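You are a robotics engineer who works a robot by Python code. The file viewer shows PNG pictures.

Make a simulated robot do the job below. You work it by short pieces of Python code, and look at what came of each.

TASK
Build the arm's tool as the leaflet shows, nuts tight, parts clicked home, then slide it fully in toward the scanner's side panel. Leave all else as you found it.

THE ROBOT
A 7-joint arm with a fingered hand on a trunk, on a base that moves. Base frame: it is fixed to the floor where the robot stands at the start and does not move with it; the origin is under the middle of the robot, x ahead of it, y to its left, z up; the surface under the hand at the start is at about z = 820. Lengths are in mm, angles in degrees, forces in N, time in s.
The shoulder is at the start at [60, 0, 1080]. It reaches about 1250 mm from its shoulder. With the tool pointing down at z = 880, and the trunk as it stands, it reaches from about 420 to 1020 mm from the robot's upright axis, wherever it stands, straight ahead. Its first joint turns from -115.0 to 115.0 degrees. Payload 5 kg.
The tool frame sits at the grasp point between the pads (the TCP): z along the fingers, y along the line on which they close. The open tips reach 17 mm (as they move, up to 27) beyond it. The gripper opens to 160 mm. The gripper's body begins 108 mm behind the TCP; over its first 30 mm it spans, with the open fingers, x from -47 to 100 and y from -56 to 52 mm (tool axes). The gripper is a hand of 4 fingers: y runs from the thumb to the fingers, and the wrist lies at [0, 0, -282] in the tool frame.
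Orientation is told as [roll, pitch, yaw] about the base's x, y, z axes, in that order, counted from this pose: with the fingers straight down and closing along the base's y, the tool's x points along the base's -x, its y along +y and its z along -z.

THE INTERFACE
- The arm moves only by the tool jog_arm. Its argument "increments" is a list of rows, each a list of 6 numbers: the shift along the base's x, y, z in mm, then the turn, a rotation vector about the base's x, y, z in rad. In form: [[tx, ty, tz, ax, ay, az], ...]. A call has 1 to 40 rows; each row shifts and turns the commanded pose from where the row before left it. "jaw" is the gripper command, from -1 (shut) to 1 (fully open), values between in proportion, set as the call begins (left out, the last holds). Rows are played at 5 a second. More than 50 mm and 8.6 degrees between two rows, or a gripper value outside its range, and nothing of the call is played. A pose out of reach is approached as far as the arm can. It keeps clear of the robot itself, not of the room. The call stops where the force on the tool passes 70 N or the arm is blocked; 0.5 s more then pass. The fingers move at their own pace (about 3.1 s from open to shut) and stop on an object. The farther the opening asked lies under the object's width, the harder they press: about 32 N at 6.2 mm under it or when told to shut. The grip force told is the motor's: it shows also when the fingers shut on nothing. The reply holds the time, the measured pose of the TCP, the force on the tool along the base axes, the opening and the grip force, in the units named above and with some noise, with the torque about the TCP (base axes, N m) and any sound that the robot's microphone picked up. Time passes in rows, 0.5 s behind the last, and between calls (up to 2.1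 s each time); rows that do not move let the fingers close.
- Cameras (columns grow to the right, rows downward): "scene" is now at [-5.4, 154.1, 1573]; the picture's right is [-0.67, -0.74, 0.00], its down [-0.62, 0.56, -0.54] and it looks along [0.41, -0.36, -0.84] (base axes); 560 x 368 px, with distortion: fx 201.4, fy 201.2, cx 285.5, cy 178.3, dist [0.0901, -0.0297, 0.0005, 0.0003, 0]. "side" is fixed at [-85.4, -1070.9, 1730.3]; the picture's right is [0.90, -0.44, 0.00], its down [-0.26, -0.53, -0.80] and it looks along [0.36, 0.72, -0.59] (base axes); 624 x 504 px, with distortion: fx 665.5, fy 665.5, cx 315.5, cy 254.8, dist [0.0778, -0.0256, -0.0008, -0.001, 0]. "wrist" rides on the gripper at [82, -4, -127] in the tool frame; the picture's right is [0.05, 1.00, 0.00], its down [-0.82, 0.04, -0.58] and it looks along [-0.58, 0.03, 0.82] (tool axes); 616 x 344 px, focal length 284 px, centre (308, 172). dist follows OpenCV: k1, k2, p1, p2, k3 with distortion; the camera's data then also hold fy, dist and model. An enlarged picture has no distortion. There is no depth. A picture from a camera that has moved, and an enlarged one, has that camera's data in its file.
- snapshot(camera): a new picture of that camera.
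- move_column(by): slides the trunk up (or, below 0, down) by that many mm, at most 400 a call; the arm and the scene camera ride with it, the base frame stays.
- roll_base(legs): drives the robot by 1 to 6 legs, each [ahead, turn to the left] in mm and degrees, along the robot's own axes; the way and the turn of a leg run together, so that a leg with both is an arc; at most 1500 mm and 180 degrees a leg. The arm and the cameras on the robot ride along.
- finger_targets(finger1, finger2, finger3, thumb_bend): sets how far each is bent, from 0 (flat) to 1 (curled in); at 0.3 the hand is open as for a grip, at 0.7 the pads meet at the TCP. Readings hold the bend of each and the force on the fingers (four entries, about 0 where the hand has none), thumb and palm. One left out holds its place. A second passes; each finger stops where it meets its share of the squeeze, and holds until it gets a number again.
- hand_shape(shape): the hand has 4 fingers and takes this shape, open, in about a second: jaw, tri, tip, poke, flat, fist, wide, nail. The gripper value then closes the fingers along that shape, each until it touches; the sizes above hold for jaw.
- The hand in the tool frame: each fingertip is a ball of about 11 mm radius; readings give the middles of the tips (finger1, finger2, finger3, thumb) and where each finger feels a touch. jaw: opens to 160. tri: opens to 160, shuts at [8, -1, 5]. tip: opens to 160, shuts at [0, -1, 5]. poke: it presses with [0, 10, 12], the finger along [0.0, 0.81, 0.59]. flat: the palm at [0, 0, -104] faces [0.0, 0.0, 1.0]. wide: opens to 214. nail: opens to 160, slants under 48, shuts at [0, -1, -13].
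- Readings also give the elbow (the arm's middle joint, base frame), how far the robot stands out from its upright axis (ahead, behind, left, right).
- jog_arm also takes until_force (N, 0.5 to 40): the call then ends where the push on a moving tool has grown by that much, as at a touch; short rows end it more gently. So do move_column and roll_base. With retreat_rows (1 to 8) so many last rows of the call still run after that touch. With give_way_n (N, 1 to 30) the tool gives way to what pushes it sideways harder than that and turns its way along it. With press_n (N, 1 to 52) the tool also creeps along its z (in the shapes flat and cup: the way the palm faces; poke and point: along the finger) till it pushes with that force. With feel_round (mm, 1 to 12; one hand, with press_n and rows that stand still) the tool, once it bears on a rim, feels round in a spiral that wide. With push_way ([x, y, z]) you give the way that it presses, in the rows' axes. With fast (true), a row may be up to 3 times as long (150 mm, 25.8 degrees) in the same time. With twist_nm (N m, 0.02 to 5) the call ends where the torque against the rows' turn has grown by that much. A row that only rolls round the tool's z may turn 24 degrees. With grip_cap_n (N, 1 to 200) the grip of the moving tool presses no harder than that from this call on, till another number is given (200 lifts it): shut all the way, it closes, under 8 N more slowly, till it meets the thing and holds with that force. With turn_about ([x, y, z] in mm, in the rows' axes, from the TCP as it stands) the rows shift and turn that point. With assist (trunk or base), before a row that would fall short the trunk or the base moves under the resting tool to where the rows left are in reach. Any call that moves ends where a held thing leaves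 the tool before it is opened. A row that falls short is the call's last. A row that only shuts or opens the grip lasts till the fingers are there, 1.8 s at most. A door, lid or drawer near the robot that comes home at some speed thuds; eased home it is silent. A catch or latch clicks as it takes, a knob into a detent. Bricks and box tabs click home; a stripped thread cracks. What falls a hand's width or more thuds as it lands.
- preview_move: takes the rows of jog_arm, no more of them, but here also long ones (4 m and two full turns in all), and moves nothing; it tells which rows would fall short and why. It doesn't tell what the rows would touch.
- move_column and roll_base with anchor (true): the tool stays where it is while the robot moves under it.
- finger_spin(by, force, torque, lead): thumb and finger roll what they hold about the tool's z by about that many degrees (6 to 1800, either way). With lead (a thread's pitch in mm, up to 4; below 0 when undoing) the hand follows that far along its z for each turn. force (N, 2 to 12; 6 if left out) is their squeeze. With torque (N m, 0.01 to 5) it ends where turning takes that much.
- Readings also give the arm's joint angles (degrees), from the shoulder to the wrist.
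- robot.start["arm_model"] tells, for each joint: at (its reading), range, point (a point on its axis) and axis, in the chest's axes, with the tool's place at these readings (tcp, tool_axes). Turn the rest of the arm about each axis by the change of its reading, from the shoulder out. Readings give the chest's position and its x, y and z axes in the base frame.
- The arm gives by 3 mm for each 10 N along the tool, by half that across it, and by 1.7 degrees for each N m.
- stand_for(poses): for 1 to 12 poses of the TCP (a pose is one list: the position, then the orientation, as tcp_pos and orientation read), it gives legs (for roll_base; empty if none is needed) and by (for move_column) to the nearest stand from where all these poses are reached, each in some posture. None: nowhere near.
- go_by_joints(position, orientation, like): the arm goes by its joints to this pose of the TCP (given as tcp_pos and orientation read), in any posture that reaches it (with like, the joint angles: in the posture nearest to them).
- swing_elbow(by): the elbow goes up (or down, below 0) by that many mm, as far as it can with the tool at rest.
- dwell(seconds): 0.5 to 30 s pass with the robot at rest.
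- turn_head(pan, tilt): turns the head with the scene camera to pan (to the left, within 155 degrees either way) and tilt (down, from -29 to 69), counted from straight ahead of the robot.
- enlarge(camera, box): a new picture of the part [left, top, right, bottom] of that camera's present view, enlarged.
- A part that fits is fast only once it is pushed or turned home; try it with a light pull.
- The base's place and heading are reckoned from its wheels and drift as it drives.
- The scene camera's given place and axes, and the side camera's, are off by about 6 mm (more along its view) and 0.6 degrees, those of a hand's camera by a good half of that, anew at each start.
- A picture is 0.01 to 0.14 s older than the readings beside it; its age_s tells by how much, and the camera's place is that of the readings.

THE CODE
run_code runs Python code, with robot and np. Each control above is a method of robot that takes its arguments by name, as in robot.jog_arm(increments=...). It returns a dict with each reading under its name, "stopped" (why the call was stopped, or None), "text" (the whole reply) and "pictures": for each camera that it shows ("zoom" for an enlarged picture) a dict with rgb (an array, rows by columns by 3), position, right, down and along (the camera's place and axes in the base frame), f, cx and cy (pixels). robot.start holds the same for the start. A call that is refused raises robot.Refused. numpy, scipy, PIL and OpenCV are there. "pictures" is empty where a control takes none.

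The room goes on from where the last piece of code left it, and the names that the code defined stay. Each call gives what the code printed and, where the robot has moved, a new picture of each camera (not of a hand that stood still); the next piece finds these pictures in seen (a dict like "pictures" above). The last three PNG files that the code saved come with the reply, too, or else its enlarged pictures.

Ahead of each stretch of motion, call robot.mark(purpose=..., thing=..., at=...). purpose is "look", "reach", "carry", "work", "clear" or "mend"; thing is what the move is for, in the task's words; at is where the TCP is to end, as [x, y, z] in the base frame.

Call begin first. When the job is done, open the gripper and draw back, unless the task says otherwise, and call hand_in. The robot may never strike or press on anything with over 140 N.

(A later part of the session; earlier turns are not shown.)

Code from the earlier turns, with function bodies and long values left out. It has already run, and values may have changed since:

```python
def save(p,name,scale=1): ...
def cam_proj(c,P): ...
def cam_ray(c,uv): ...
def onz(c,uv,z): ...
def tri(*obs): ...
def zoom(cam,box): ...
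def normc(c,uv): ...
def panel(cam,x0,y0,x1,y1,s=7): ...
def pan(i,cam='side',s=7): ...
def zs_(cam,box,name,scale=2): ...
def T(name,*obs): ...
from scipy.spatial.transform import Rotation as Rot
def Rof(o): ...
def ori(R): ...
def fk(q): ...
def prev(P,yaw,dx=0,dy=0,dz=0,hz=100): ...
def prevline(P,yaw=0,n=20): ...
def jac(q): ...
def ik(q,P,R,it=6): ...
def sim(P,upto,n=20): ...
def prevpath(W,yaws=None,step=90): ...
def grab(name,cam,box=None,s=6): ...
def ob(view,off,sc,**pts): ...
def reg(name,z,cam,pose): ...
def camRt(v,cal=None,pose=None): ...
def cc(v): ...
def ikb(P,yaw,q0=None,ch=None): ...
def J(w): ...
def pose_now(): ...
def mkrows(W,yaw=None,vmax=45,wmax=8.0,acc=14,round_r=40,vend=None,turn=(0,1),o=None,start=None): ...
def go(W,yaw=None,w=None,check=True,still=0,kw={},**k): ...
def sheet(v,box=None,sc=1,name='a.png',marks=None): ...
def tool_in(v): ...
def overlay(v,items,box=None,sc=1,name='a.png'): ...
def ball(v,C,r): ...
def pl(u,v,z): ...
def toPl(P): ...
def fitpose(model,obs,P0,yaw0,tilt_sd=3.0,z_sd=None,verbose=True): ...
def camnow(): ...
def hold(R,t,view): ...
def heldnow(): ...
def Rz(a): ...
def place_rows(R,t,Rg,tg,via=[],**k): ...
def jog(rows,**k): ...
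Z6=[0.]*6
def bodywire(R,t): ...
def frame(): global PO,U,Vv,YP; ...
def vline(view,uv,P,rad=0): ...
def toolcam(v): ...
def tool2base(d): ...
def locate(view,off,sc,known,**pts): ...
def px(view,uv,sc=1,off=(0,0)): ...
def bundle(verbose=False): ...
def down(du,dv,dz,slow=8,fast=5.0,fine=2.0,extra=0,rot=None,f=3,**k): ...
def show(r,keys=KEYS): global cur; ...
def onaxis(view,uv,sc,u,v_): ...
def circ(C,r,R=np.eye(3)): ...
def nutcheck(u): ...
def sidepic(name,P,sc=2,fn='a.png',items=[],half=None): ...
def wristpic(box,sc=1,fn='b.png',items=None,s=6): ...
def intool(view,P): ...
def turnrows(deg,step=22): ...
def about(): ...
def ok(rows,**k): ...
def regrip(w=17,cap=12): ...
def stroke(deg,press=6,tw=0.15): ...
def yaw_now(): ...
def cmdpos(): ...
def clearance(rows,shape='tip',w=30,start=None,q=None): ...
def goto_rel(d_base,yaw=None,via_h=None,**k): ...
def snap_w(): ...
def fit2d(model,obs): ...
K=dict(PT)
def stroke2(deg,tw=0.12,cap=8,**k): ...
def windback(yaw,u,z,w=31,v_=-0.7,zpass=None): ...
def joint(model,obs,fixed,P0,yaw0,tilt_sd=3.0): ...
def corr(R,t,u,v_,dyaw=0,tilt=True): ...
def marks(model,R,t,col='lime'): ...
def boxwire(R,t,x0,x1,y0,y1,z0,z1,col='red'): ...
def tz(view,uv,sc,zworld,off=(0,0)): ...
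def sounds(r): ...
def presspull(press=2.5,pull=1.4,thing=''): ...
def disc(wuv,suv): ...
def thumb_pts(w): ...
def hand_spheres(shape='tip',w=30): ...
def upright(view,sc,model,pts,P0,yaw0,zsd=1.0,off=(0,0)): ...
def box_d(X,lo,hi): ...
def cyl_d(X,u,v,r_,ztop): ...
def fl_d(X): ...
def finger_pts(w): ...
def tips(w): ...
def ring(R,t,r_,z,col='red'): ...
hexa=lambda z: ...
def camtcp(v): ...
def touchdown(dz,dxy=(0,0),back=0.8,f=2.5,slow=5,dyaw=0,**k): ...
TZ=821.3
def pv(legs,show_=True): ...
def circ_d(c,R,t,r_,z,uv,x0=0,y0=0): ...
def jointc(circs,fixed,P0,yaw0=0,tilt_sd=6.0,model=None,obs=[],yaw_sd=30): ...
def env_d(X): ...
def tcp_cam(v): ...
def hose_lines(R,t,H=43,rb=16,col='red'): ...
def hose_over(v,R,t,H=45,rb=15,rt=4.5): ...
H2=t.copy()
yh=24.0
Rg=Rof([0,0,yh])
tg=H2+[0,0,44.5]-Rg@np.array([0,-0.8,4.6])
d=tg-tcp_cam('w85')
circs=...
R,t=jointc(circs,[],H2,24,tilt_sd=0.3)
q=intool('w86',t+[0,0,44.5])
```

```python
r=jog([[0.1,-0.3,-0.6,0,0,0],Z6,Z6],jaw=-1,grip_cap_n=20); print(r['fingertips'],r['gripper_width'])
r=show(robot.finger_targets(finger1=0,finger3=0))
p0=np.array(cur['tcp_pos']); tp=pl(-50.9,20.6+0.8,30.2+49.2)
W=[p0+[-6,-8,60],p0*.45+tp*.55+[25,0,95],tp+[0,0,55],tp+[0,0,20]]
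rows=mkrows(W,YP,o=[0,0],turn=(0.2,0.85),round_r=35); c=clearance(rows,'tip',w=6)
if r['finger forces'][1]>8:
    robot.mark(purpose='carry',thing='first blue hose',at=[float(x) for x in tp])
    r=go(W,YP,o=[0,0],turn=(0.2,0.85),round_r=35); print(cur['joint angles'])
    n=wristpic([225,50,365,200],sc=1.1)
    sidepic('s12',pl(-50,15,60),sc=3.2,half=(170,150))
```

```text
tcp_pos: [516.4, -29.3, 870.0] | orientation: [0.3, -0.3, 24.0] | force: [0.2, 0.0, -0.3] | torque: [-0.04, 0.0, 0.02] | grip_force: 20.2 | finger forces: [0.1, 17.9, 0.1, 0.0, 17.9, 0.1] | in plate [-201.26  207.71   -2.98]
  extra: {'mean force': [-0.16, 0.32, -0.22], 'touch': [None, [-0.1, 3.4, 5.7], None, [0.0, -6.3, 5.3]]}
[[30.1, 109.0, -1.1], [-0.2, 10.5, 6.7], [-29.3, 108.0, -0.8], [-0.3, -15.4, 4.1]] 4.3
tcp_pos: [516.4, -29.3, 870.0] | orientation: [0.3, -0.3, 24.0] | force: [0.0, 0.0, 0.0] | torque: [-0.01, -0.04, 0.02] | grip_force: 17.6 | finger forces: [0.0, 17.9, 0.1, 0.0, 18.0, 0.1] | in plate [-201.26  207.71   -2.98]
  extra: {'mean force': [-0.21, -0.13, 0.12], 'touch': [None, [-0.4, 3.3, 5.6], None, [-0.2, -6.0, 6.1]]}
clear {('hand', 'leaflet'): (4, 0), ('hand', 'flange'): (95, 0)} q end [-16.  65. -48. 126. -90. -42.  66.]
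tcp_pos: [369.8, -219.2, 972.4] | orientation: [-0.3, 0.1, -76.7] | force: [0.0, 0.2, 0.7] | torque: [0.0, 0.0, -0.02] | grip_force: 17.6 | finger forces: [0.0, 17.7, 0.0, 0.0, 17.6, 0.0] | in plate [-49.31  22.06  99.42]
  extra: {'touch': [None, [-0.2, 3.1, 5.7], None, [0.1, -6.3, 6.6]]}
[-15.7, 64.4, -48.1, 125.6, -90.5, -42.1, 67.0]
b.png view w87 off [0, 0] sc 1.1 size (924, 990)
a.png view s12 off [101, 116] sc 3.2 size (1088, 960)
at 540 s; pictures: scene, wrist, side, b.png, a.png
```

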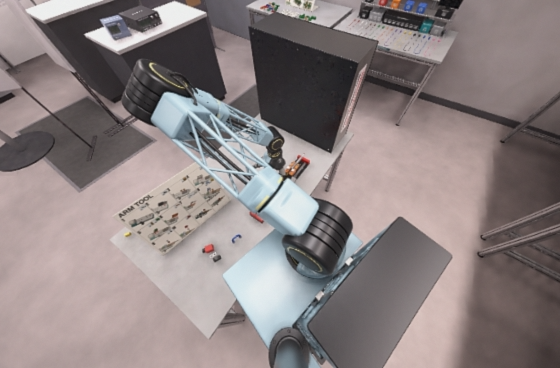

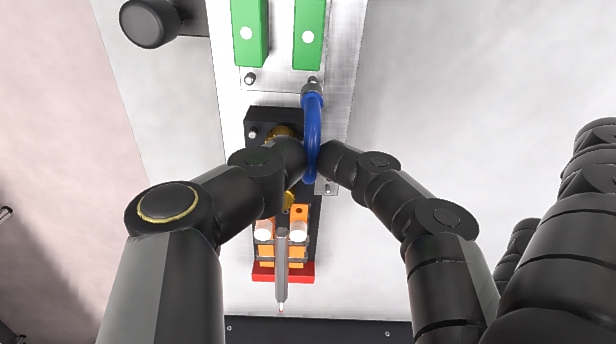

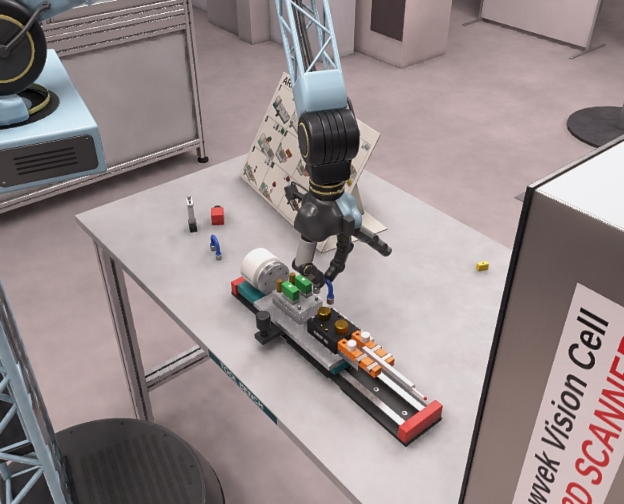

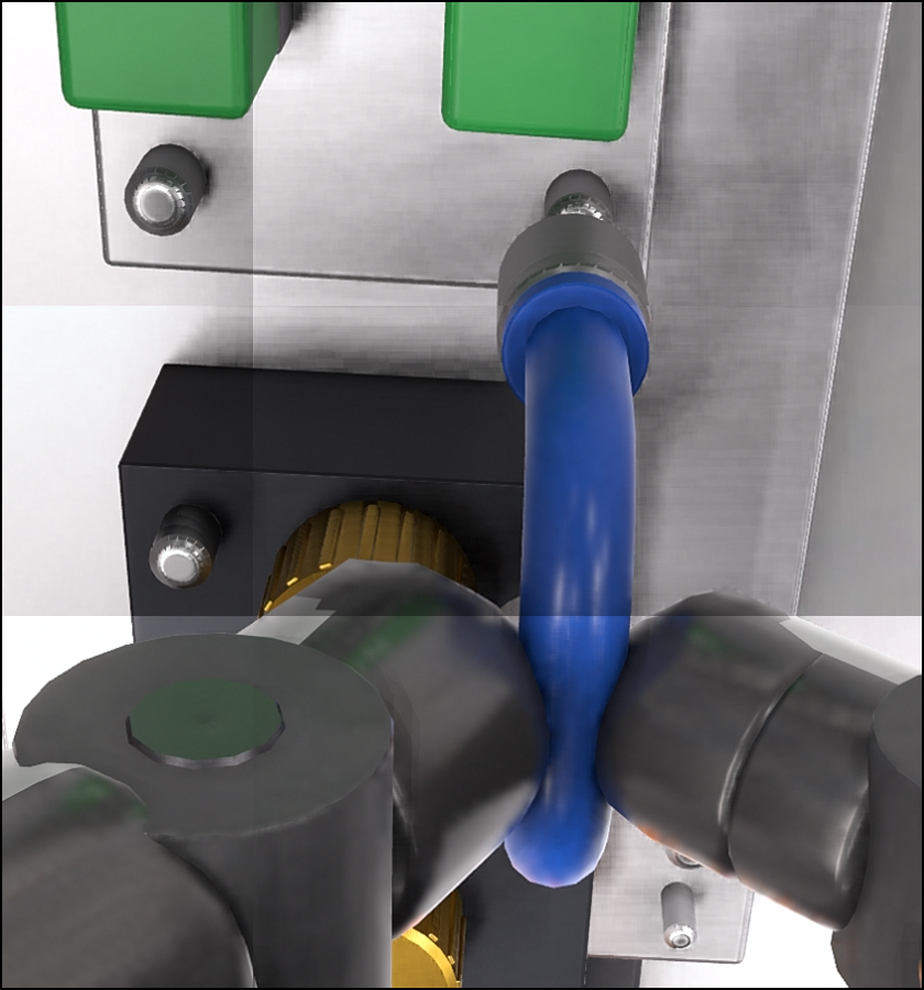

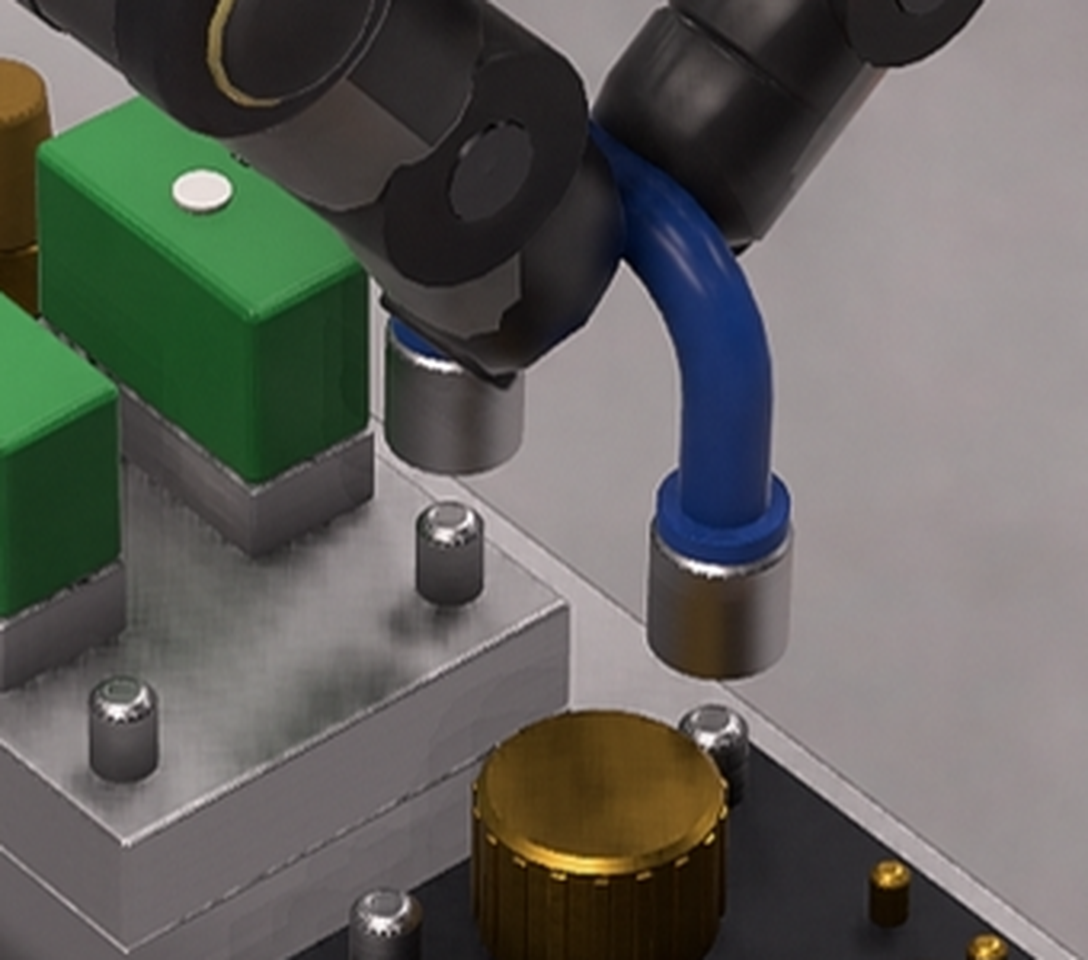

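```python
circs=[('w87',(0,0),1.1,[(7,0,[(570,214),(522,234),(620,236)],-20,0),(6.5,17,[(576,286),(502,355),(650,356),(525,307),(628,308)],-20,0)]),
       ('s12',(101,116),3.2,[(7,0,[(385,433),(523,433),(454,474)],-20,0),(7,0,[(647,637),(789,639),(717,681)],20,0),(6.5,17,[(657,502),(791,504),(724,541)],20,0)])]
fixed=[('w87',(0,0),1.1,dict(m_mnN=(154,203),q_pN=(179,565),q_cRN=(119,464),mpin2=(680,938)))]
R,t=jointc(circs,fixed,pl(-50,21,50),YP,tilt_sd=3); print([toPl(t+R@[s_,0,0]) for s_ in (-20,20)],intool('w87',t+R@[0,0,44.5]))
pins=[(np.array([K[k]]),'cyan') for k in ('m_mnN','m_mnF','q_pN','q_pF')]
overlay('s12',hose_over('s12',R,t,44.5,15,4.25)+pins,box=[110,140,370,410],sc=3.6,name='a.png'); overlay('w87',hose_over('w87',R,t,44.5,15,4.25)+pins,box=[400,130,640,840],sc=1.4,name='b.png')
```

```text
in plate [-49.62  19.77  51.47] dyaw -0.08 tilt [0.09 1.46] sd [0.15 0.2  0.19 0.38 0.53 0.3 ] cam [ 0.77  0.22 -0.77]
 res {}
[array([-69.62,  19.8 ,  51.62]), array([-29.62,  19.74,  51.33])] [ 0.26 -1.28  3.78]
a.png view s12 off [110, 140] sc 3.6 size (936, 972)
b.png view w87 off [400, 130] sc 1.4 size (336, 993)
at 540 s; pictures: a.png, b.png
```

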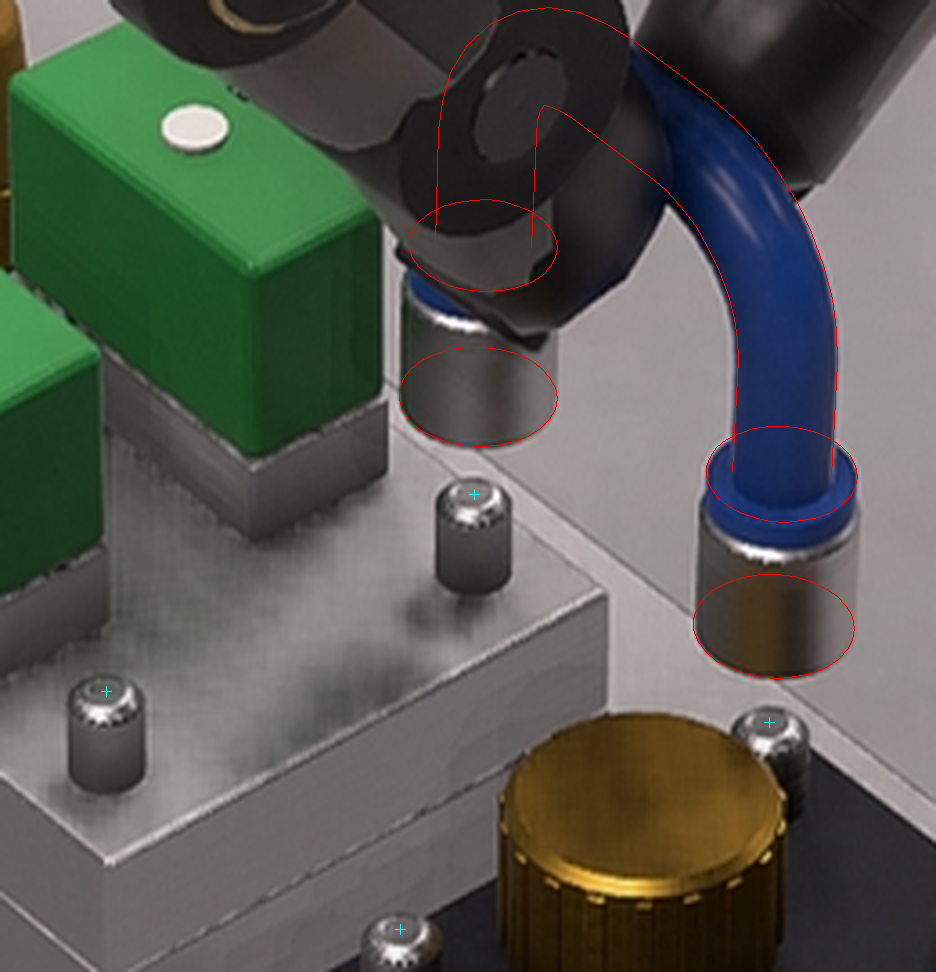

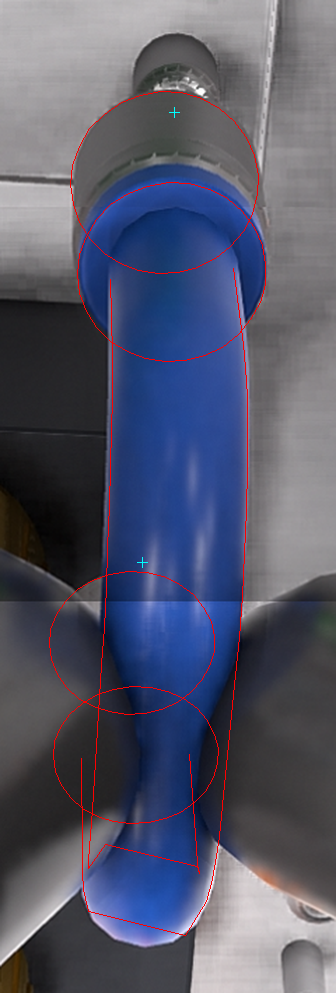

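```python
du,dv,rv,ab=corr(R,t,-50.9,20.55); c=du*U+dv*Vv; print(du,dv,rv)
r=jog([[c[0]/3,c[1]/3,-2.5,*(rv/3)]]*3+[[0,0,-2.5,0,0,0]],turn_about=ab,until_force=3)
n=wristpic([225,50,365,200],sc=1.1)
sidepic('s12',pl(-50,15,60),sc=3.2,half=(170,150))
```

```text
-1.2834828098823294 0.7777320648915875 [-0.   -0.03  0.  ]
tcp_pos: [370.1, -216.8, 962.9] | orientation: [1.2, -0.4, -77.0] | force: [-0.5, -0.1, 0.3] | torque: [0.04, -0.03, 0.01] | grip_force: 17.9 | finger forces: [0.0, 17.7, 0.0, 0.0, 17.7, 0.1] | in plate [-51.58  22.89  89.92]
  extra: {'touch': [None, [-0.3, 2.7, 6.1], None, [0.4, -5.7, 5.9]]}
b.png view w88 off [0, 0] sc 1.1 size (924, 990)
a.png view s12 off [101, 116] sc 3.2 size (1088, 960)
at 541 s; pictures: scene, wrist, side, b.png, a.png
```

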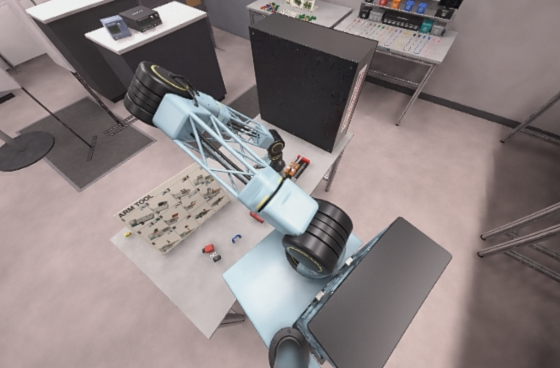

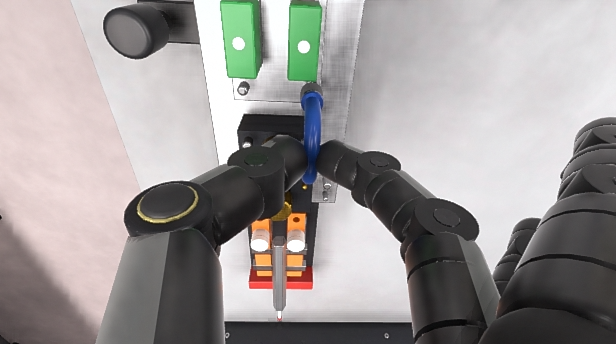

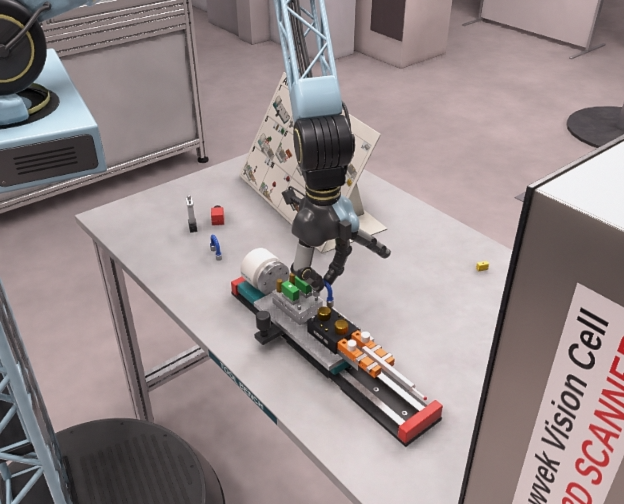

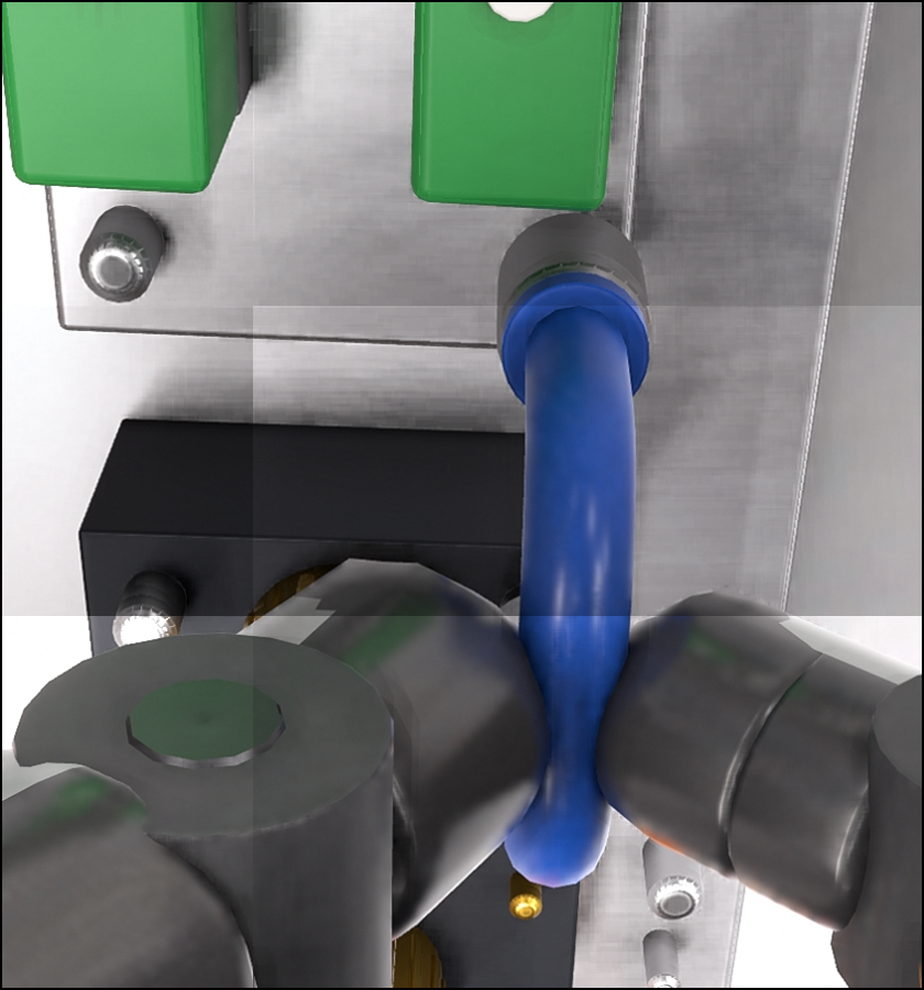

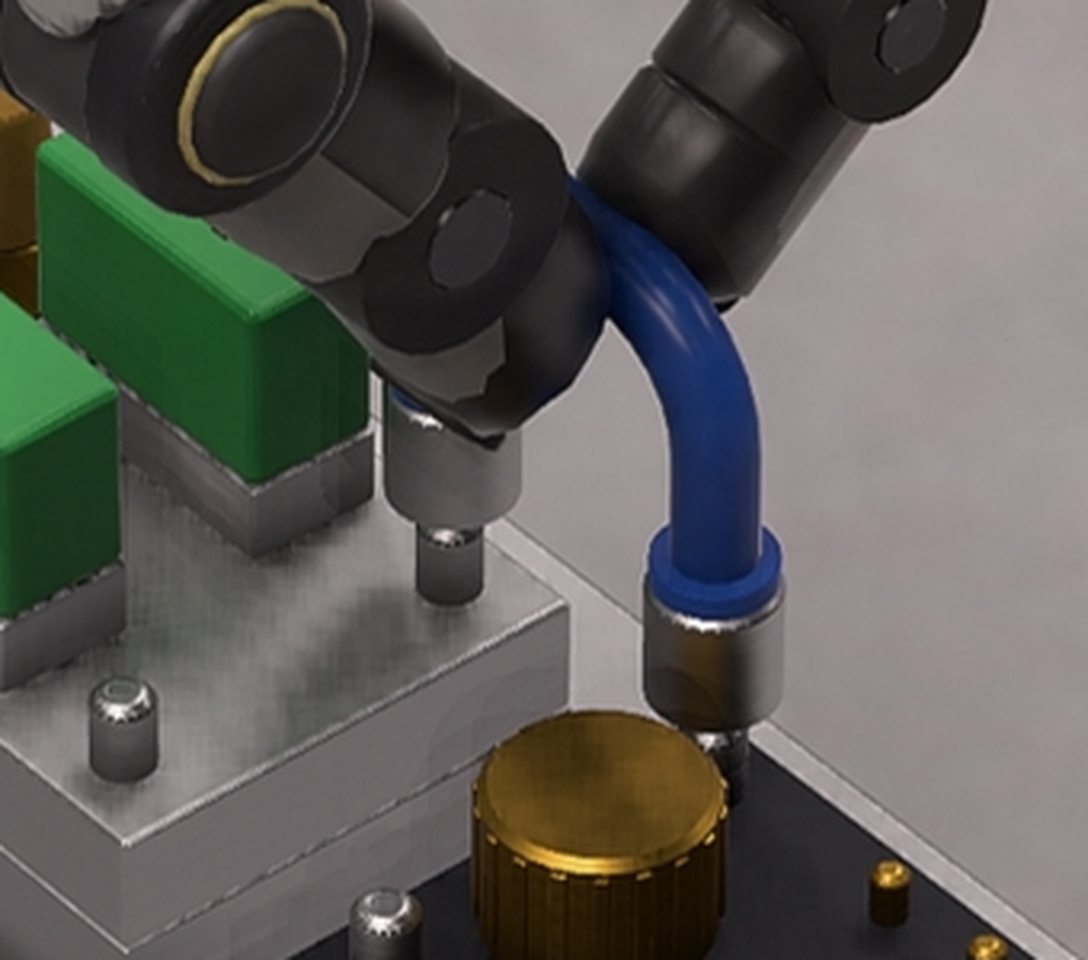

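```python
circs=[('w88',(0,0),1.1,[(7,0,[(569,213),(521,233),(619,235)],-20,0),(6.5,17,[(576,285),(502,354),(650,355),(525,306),(628,307)],-20,0)]),
       ('s12',(101,116),3.2,[(7,0,[(384,486),(521,486),(452,527)],-20,0),(7,0,[(643,689),(782,690),(712,732)],20,0),(6.5,17,[(648,555),(781,557),(714,594)],20,0)])]
fixed=[('w88',(0,0),1.1,dict(m_mnN=(113,269),q_cRN=(80,531),mpin1=(677,901),q_yF2=(525,909)))]
R,t=jointc(circs,fixed,pl(-50,21,42),YP,tilt_sd=3); print([toPl(t+R@[s_,0,0]) for s_ in (-20,20)])
du,dv,rv,ab=corr(R,t,-50.9,20.55); c=du*U+dv*Vv; print(du,dv,rv)
if np.hypot(du,dv)<1.6:
    h=toPl(t)[2]-30.2
    rows=[[c[0],c[1],-0.8,0,0,0]]+[[0,0,-1.4,0,0,0]]*int(np.ceil((h+4)/1.4))
    r=jog(rows,until_force=13); print(sounds(r))
    sidepic('s12',pl(-50,15,60),sc=3.2,half=(170,150))
```

```text
in plate [-52.45  21.86  41.87] dyaw -0.33 tilt [-0.07 -0.03] sd [0.15 0.2  0.2  0.37 0.54 0.29] cam [ 0.29 -0.75 -0.14]
 res {'w88:m_mnN': [-0.1, 3.4]}
[array([-72.45,  21.97,  41.85]), array([-32.45,  21.74,  41.9 ])]
1.5495367479333808 -1.305361995498 [0.   0.   0.01]
at 541 s; pictures: none, as the robot has not moved
```

```python
h=toPl(t)[2]-30.2
rows=[[c[0]/2,c[1]/2,-0.3,0,0,0.003]]*2+[[0,0,-0.8,0,0,0]]+[[0,0,-1.4,0,0,0]]*int(np.ceil((h+3)/1.4))
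r=jog(rows,until_force=12); print(sounds(r))
n=wristpic([225,50,365,200],sc=1.0)
sidepic('s12',pl(-50,15,60),sc=3.2,half=(170,150))
```

```text
tcp_pos: [368.5, -219.2, 951.2] | orientation: [1.2, -0.2, -76.6] | force: [0.8, 0.3, 3.6] | torque: [-0.03, -0.02, 0.0] | grip_force: 20.4 | finger forces: [0.0, 20.8, 0.0, 0.1, 20.5, 0.0] | in plate [-49.61  20.79  78.22]
STOPPED: stopped in row 14: the force on the tool changed by as much as was asked; the commanded po
  extra: {'touch': [None, [0.1, 2.6, 6.1], None, [0.5, -6.7, 4.9]], 'heard': 'snap'}
['heard: snap']
b.png view w89 off [0, 0] sc 1.0 size (840, 900)
a.png view s12 off [101, 116] sc 3.2 size (1088, 960)
at 545 s; pictures: scene, wrist, side, b.png, a.png
```

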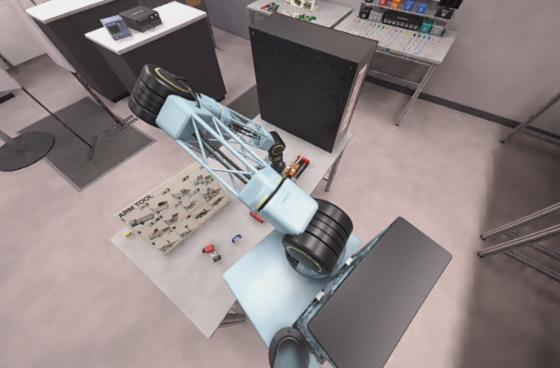

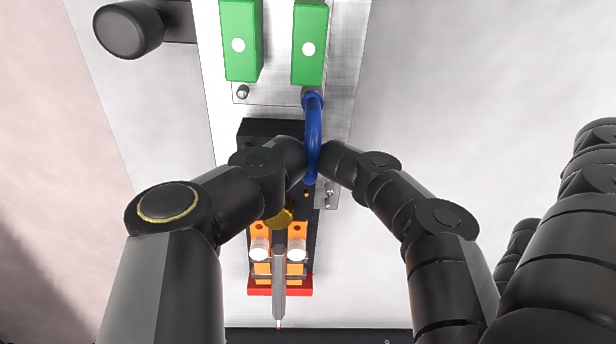

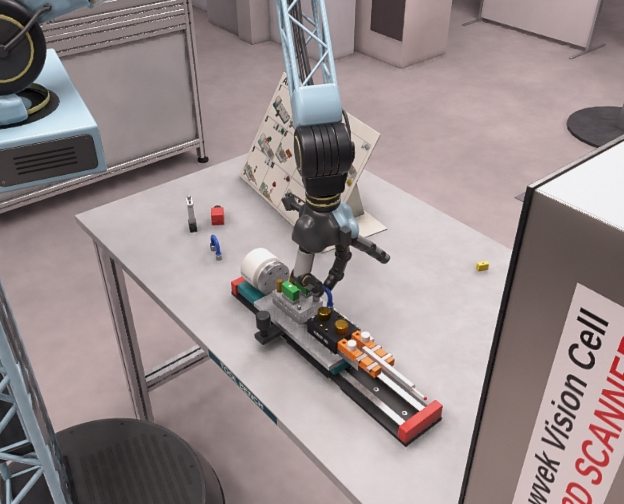

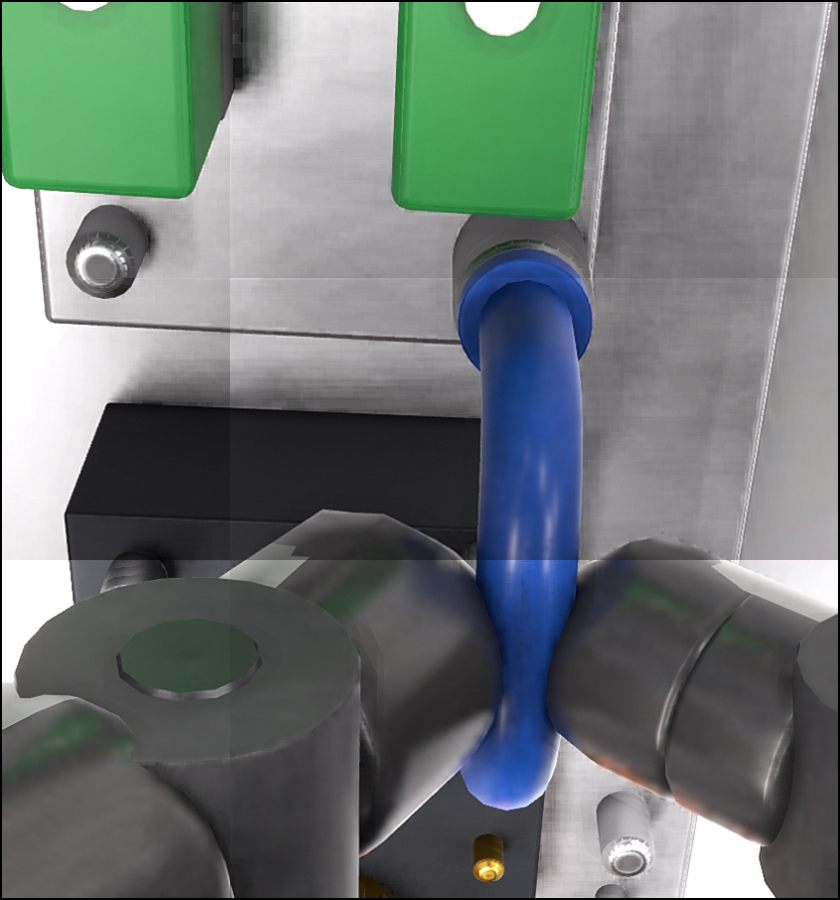

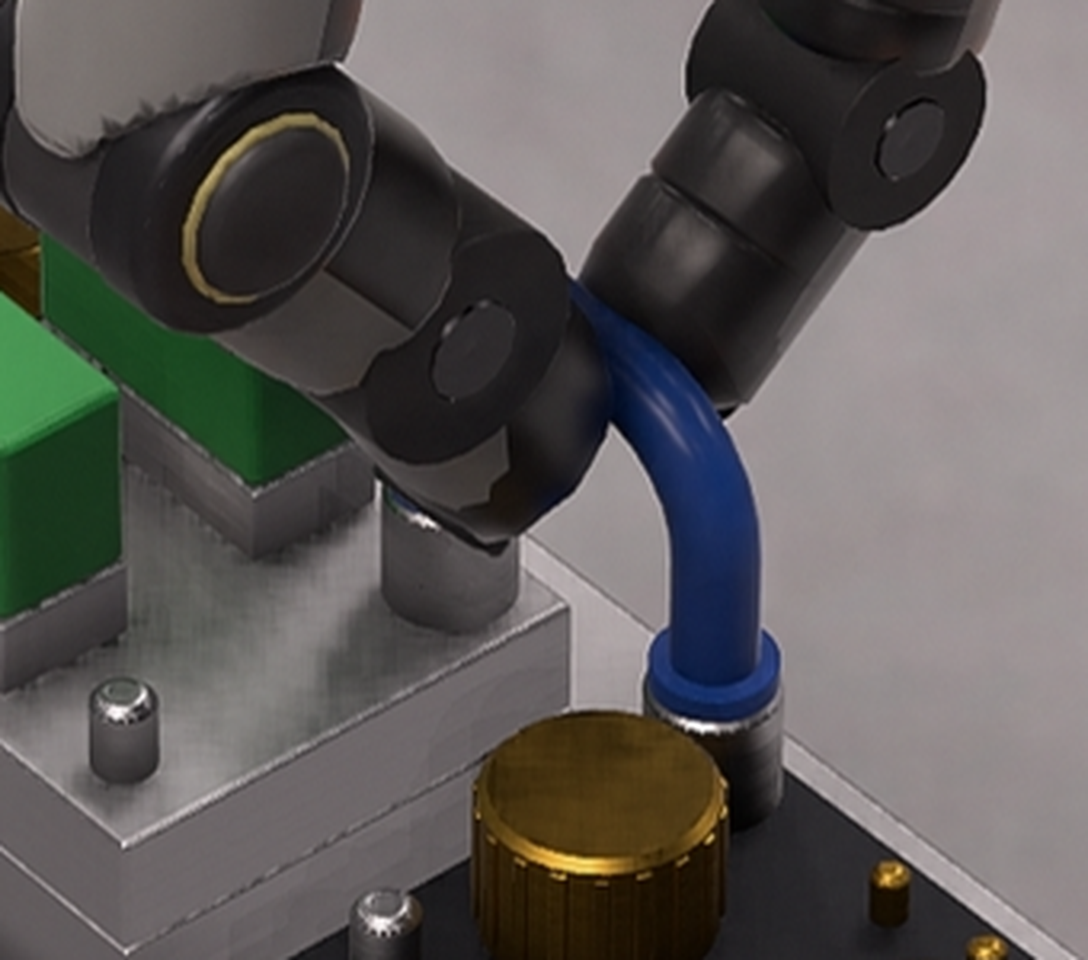

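```python
robot.mark(purpose='work',thing='first blue hose',at=[float(x) for x in cur['tcp_pos']])
r=jog([[0,0,1.5,0,0,0],[0,0,1.4,0,0,0],Z6,Z6,Z6]); print(sounds(r))
p0=np.array(cur['tcp_pos']); H1=np.array([273.6,136.5,TZ]); yh=-91.4; Rg=Rof([0,0,yh]); tg=H1+[0,0,44.5]-Rg@np.array([0,-0.9,4.6])
W=[p0+[0,0,50],p0*.35+tg*.65+[10,0,100],tg+[0,0,75],tg+[0,0,28]]
rows=mkrows(W,yh,o=[0,0],turn=(0.15,0.8),round_r=35); c=clearance(rows+[[0,0,-28,0,0,0]],'tip',w=22)
if r['mean force'][2]<-0.8 and c>8:
    robot.mark(purpose='clear',thing='first blue hose',at=[float(x) for x in p0])
    jog([Z6],jaw=J(22))
    robot.mark(purpose='reach',thing='second blue hose',at=[float(x) for x in tg])
    go(W,yh,o=[0,0],turn=(0.15,0.8),round_r=35); print(cur['joint angles'],yaw_now())
    n=wristpic([270,40,360,170],sc=1.3)
    sidepic('s15',H1+[0,0,25],sc=4,half=(120,110),fn='a.png')
```

```text
tcp_pos: [367.6, -218.8, 951.0] | orientation: [1.2, -0.2, -76.5] | force: [1.5, 0.9, -1.5] | torque: [0.03, -0.04, -0.03] | grip_force: 18.8 | finger forces: [0.0, 19.5, 0.1, 0.0, 18.0, 0.0] | in plate [-50.2   20.01  78.02]
  extra: {'mean force': [1.01, 0.89, -1.87], 'touch': [None, [0.4, 2.4, 6.2], None, [0.0, -6.1, 6.2]]}
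[]
clear {('hand', 'leaflet'): (92, 14), ('hand', 'flange'): (44, 6)} q end [-52.  69. -28. 135. -54. -33.  91.]
tcp_pos: [367.9, -219.2, 952.8] | orientation: [1.2, -0.3, -76.4] | force: [0.0, 0.7, -0.3] | torque: [0.0, 0.05, 0.0] | grip_force: 0.1 | finger forces: [0.0, 0.0, 0.1, 0.0, 0.0, 0.1] | in plate [-49.74  20.21  79.82]
  extra: {'mean force': [-0.09, 0.53, -0.54]}
tcp_pos: [278.0, 137.6, 899.1] | orientation: [-0.2, -0.2, -91.5] | force: [0.5, 0.0, 0.2] | torque: [0.03, 0.01, 0.04] | grip_force: 0.0 | finger forces: [0.0, 0.1, 0.0, 0.0, 0.0, 0.0] | in plate [-417.62   13.09   26.12]
[-51.4, 64.0, -28.3, 136.4, -57.8, -30.2, 93.5] -91.5
b.png view w90 off [0, 0] sc 1.3 size (702, 1014)
a.png view s15 off [152, 156] sc 4 size (960, 880)
at 550 s; pictures: scene, wrist, side, b.png, a.png
```

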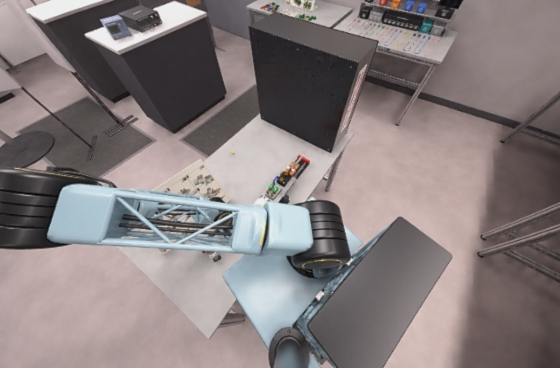

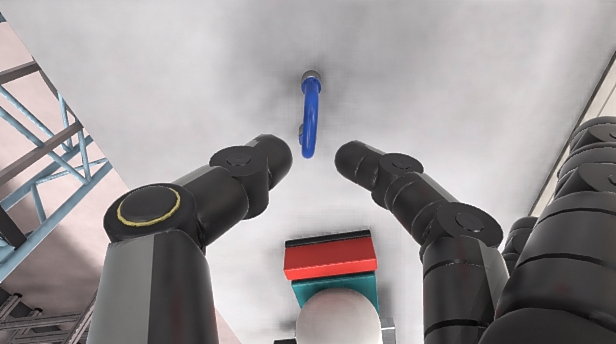

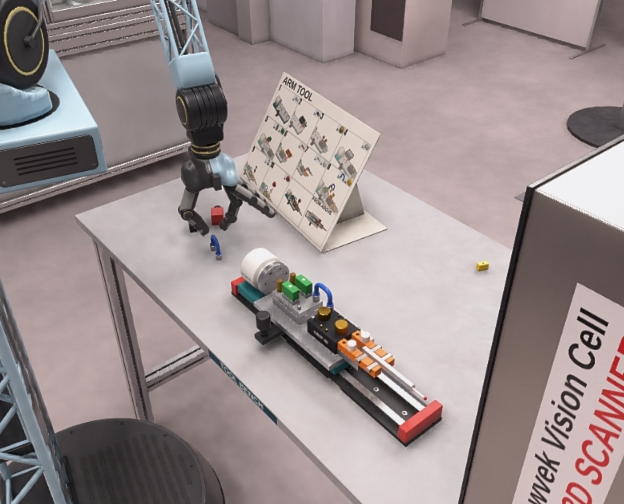

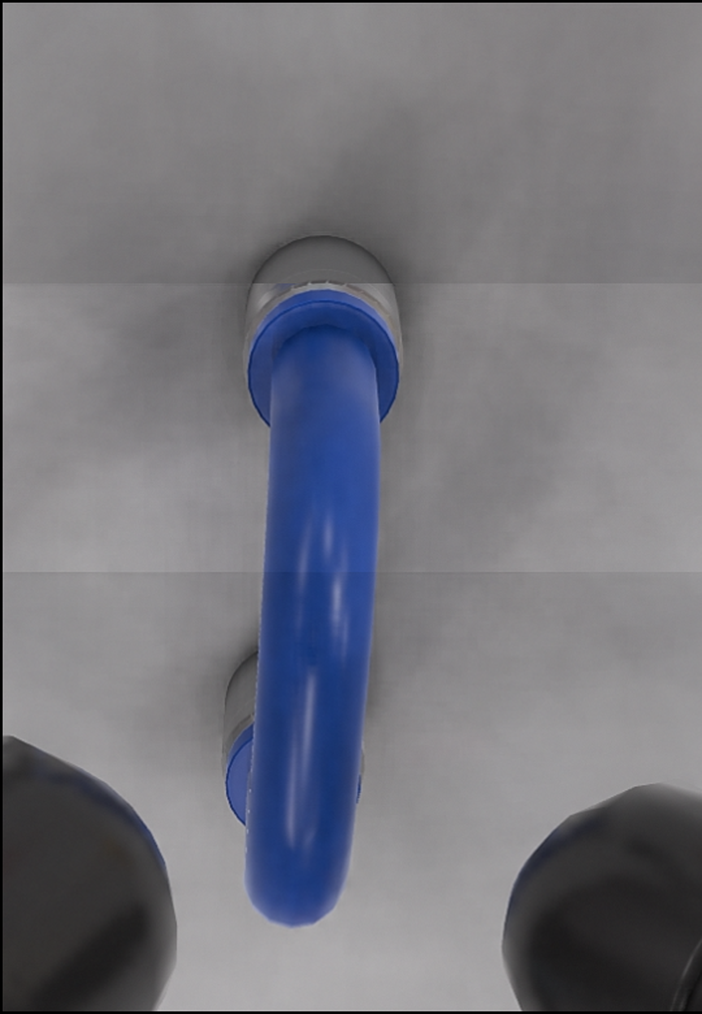

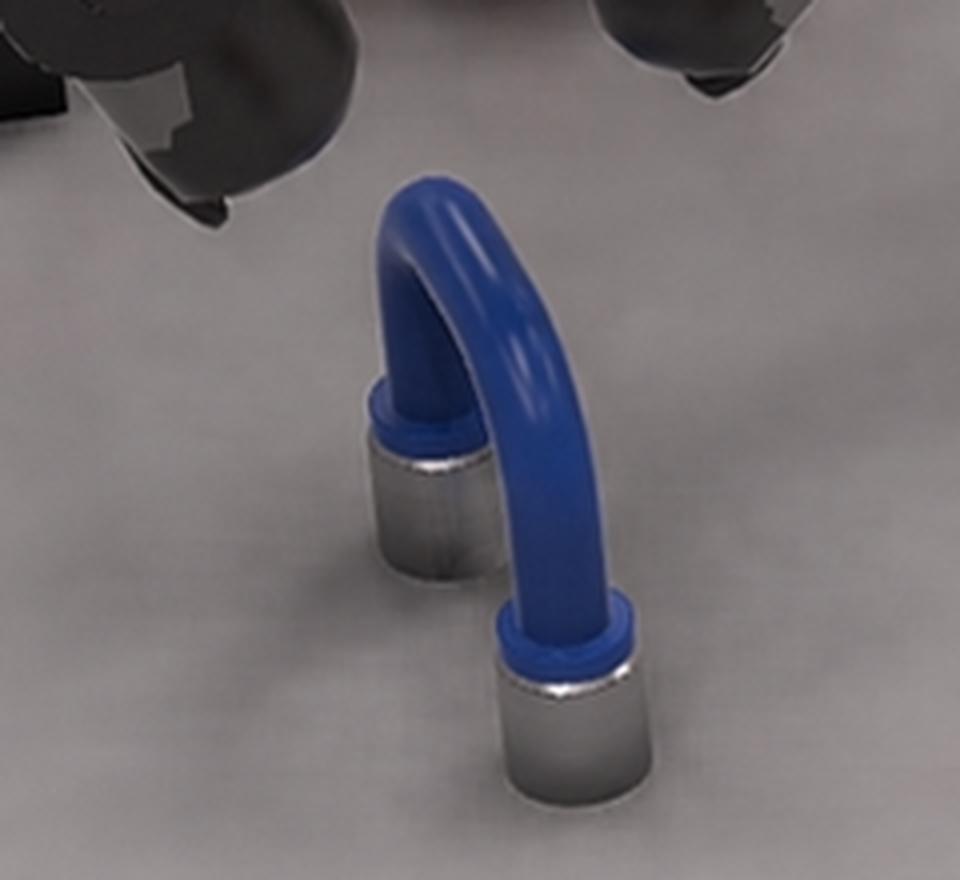

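```python
circs=[('w90',(0,0),1.3,[(7,0,[(323,235),(272,258),(377,262)],-20,0),(6.5,17,[(324,300),(248,375),(400,377),(268,324),(378,324)],-20,0),(6.5,17,[(227,783),(237,815)],20,0),(7,0,[(248,658),(226,705)],20,0)]),
       ('s15',(152,156),4,[(7,0,[(378,545),(445,582)],-20,0),(6.5,17,[(368,405),(432,441)],-20,0),(7,0,[(506,768),(653,762),(578,806)],20,0),(6.5,17,[(496,622),(634,617),(564,659)],20,0)])]
R,t=jointc(circs,[],H1,-91.4,tilt_sd=0.3); print(t,tcp_cam('w90'),cur['tcp_pos']); yh=Rot.from_matrix(R).as_euler('zxy',degrees=True)[0]
H1=t.copy(); Rg=Rof([0,0,yh]); tg=H1+[0,0,44.5]-Rg@np.array([0,-0.8,4.6]); d=tg-tcp_cam('w90'); print(yh,d)
if np.hypot(*d[:2])<5:
    r=go([np.array(cur['tcp_pos'])+d],yh,o=[0,0],vmax=12,kw=dict(until_force=3)); print(tg)
    n=wristpic([270,60,360,190],sc=1.3)
```

```text
in plate [-417.61    9.84  -51.98] dyaw -15.10 tilt [-0.18  0.01] sd [0.2  0.54 0.42 0.23 0.26 0.21] cam [-0.36  0.07 -0.09]
 res {}
[274.84 136.85 821.  ] [276.9  138.   900.41] [278.0, 137.6, 899.1]
-92.0674659342569 [ -1.26  -1.17 -30.31]
tcp_pos: [274.0, 137.4, 868.0] | orientation: [0.2, 0.2, -92.0] | force: [-0.2, -0.5, -0.1] | torque: [0.01, 0.01, -0.01] | grip_force: 0.1 | finger forces: [0.1, 0.1, 0.0, 0.0, 0.1, 0.0] | in plate [-418.33    9.15   -4.98]
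[275.64 136.82 870.1 ]
b.png view w91 off [0, 0] sc 1.3 size (702, 1014)
at 552 s; pictures: scene, wrist, side, b.png
```

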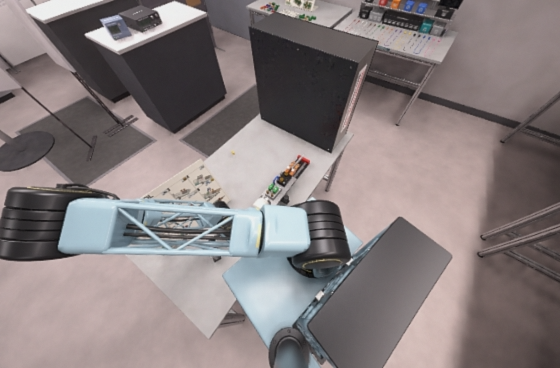

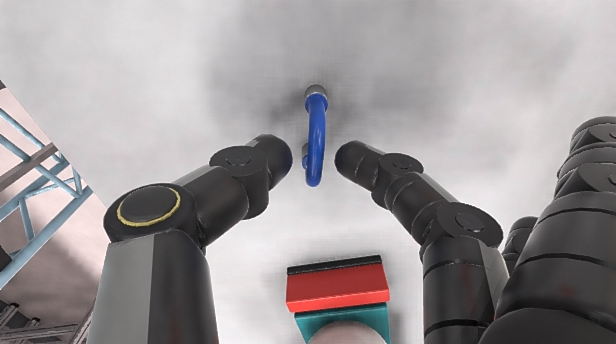

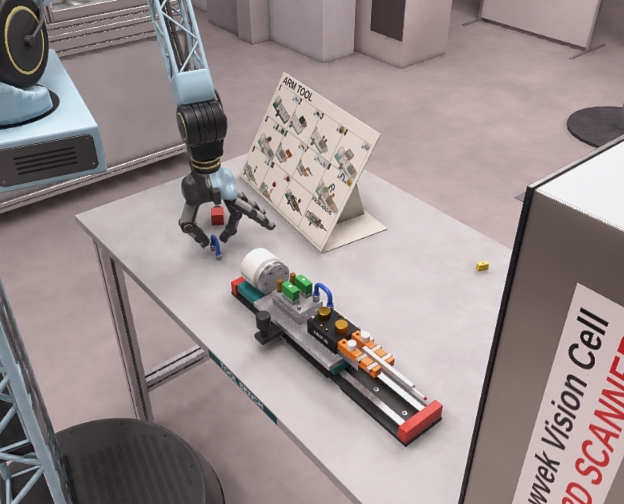

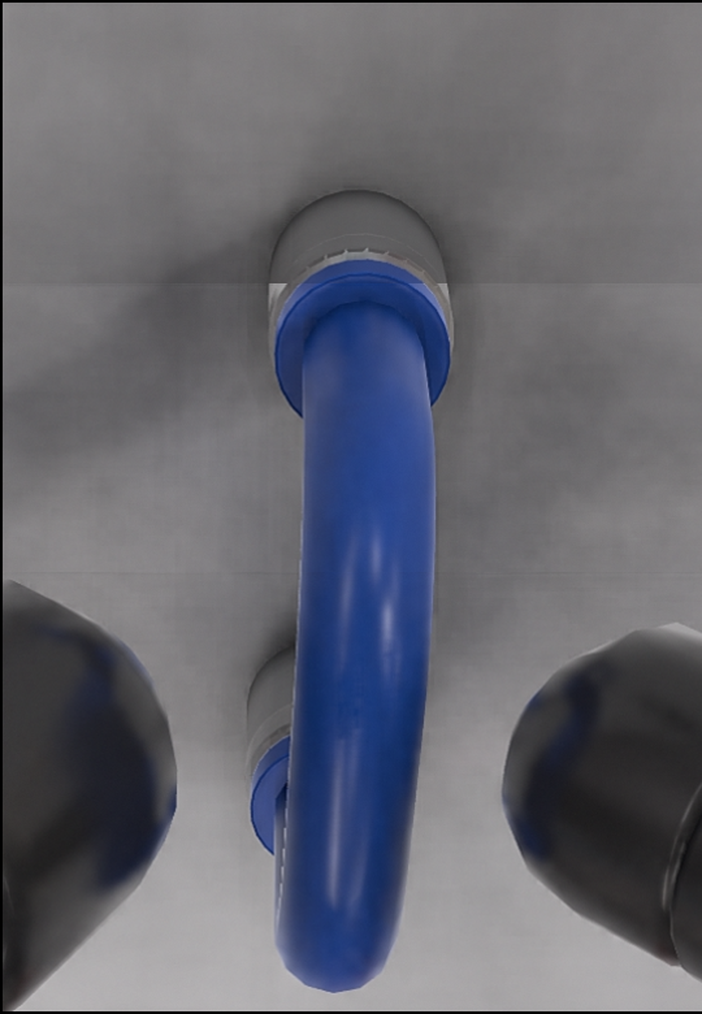

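```python
circs=[('w91',(0,0),1.3,[(7,0,[(359,189),(303,211),(417,215)],-20,0),(6.5,17,[(363,273),(275,359),(451,361),(299,300),(427,302)],-20,0),(6.5,17,[(251,808),(262,843)],20,0),(7,0,[(280,653),(249,703)],20,0)]),circs[1]]
R,t=jointc(circs,[],H1,yh,tilt_sd=0.3); q=intool('w91',t+[0,0,44.5]); print(t,tcp_cam('w91'),'arch in tool',q,cur['fingertips'])
sh=Rof(cur['orientation'])@(q-[0,-0.9,4.9]); print(sh)
if np.linalg.norm(sh)<4:
    r=jog([[*sh,0,0,0],Z6,Z6],jaw=-1,grip_cap_n=20); print(r['fingertips'],r['gripper_width'])
    r=show(robot.finger_targets(finger1=0,finger3=0))
    p0=np.array(cur['tcp_pos']); tp=pl(-50.8,-21.4+0.9,30.2+48.6)
    W=[p0+[0,0,125],p0*.3+tp*.7+[0,0,110],tp+[0,0,65],tp+[0,0,19]]
    rows=mkrows(W,YP,o=[0.8,0],turn=(0.2,0.85),round_r=40); c=clearance(rows,'tip',w=6)
    if r['finger forces'][1]>8:
        robot.mark(purpose='carry',thing='second blue hose',at=[float(x) for x in tp])
        r=go(W,YP,o=[0.8,0],turn=(0.2,0.85),round_r=40); print(cur['joint angles'])
        n=wristpic([265,50,405,200],sc=1.1)
        sidepic('s12',pl(-50,-15,55),sc=3.2,half=(170,150))
```

```text
in plate [-418.07   10.08  -52.34] dyaw -15.06 tilt [-0.15 -0.06] sd [0.2  0.52 0.41 0.22 0.26 0.19] cam [ 0.23 -0.16 -0.16]
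 res {}
[274.97 137.35 820.64] [273.99 137.38 867.7 ] arch in tool [0.   0.98 2.56] [[30.8, 125.0, -15.1], [-0.6, 21.5, 6.6], [-30.0, 125.4, -14.4], [0.4, -24.5, 4.1]]
[ 1.87 -0.07  2.35]
tcp_pos: [275.9, 136.3, 871.6] | orientation: [0.2, 0.2, -92.0] | force: [-0.6, -0.4, 2.3] | torque: [-0.02, -0.01, -0.01] | grip_force: 14.6 | finger forces: [0.0, 2.3, 0.1, 0.0, 2.2, 0.0] | in plate [-416.83   10.75   -1.38]
  extra: {'mean force': [0.06, -0.14, 0.23], 'touch': [None, [-0.1, 2.5, 7.4], None, [0.0, -5.8, 6.9]]}
[[30.8, 125.0, -15.1], [-0.4, 11.9, 6.6], [-30.0, 125.4, -14.4], [0.2, -16.6, 3.7]] 2.8
tcp_pos: [276.0, 136.3, 871.3] | orientation: [0.2, 0.2, -92.0] | force: [0.6, -0.5, 0.0] | torque: [0.0, 0.01, 0.01] | grip_force: 11.7 | finger forces: [0.0, 11.7, 0.1, 0.1, 11.9, 0.0] | in plate [-416.81   10.85   -1.68]
  extra: {'mean force': [0.14, -0.18, -0.14], 'touch': [None, [0.3, 3.1, 6.5], None, [0.5, -5.7, 7.4]]}
clear {('hand', 'leaflet'): (95, 0), ('hand', 'flange'): (69, 7)} q end [-12.  63. -47. 130. -84. -41.  56.]
tcp_pos: [328.0, -228.0, 968.6] | orientation: [0.7, -0.3, -77.2] | force: [0.5, -0.6, -0.3] | torque: [0.01, 0.01, 0.01] | grip_force: 11.3 | finger forces: [0.0, 11.2, 0.0, 0.0, 11.2, 0.1] | in plate [-50.17 -20.65  95.62]
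  extra: {'touch': [None, [0.6, 2.9, 7.3], None, [0.1, -6.5, 5.8]]}
[-13.4, 64.7, -47.6, 130.5, -82.7, -42.3, 56.4]
b.png view w92 off [0, 0] sc 1.1 size (924, 990)
a.png view s12 off [99, 114] sc 3.2 size (1088, 960)
at 558 s; pictures: scene, wrist, side, b.png, a.png
```

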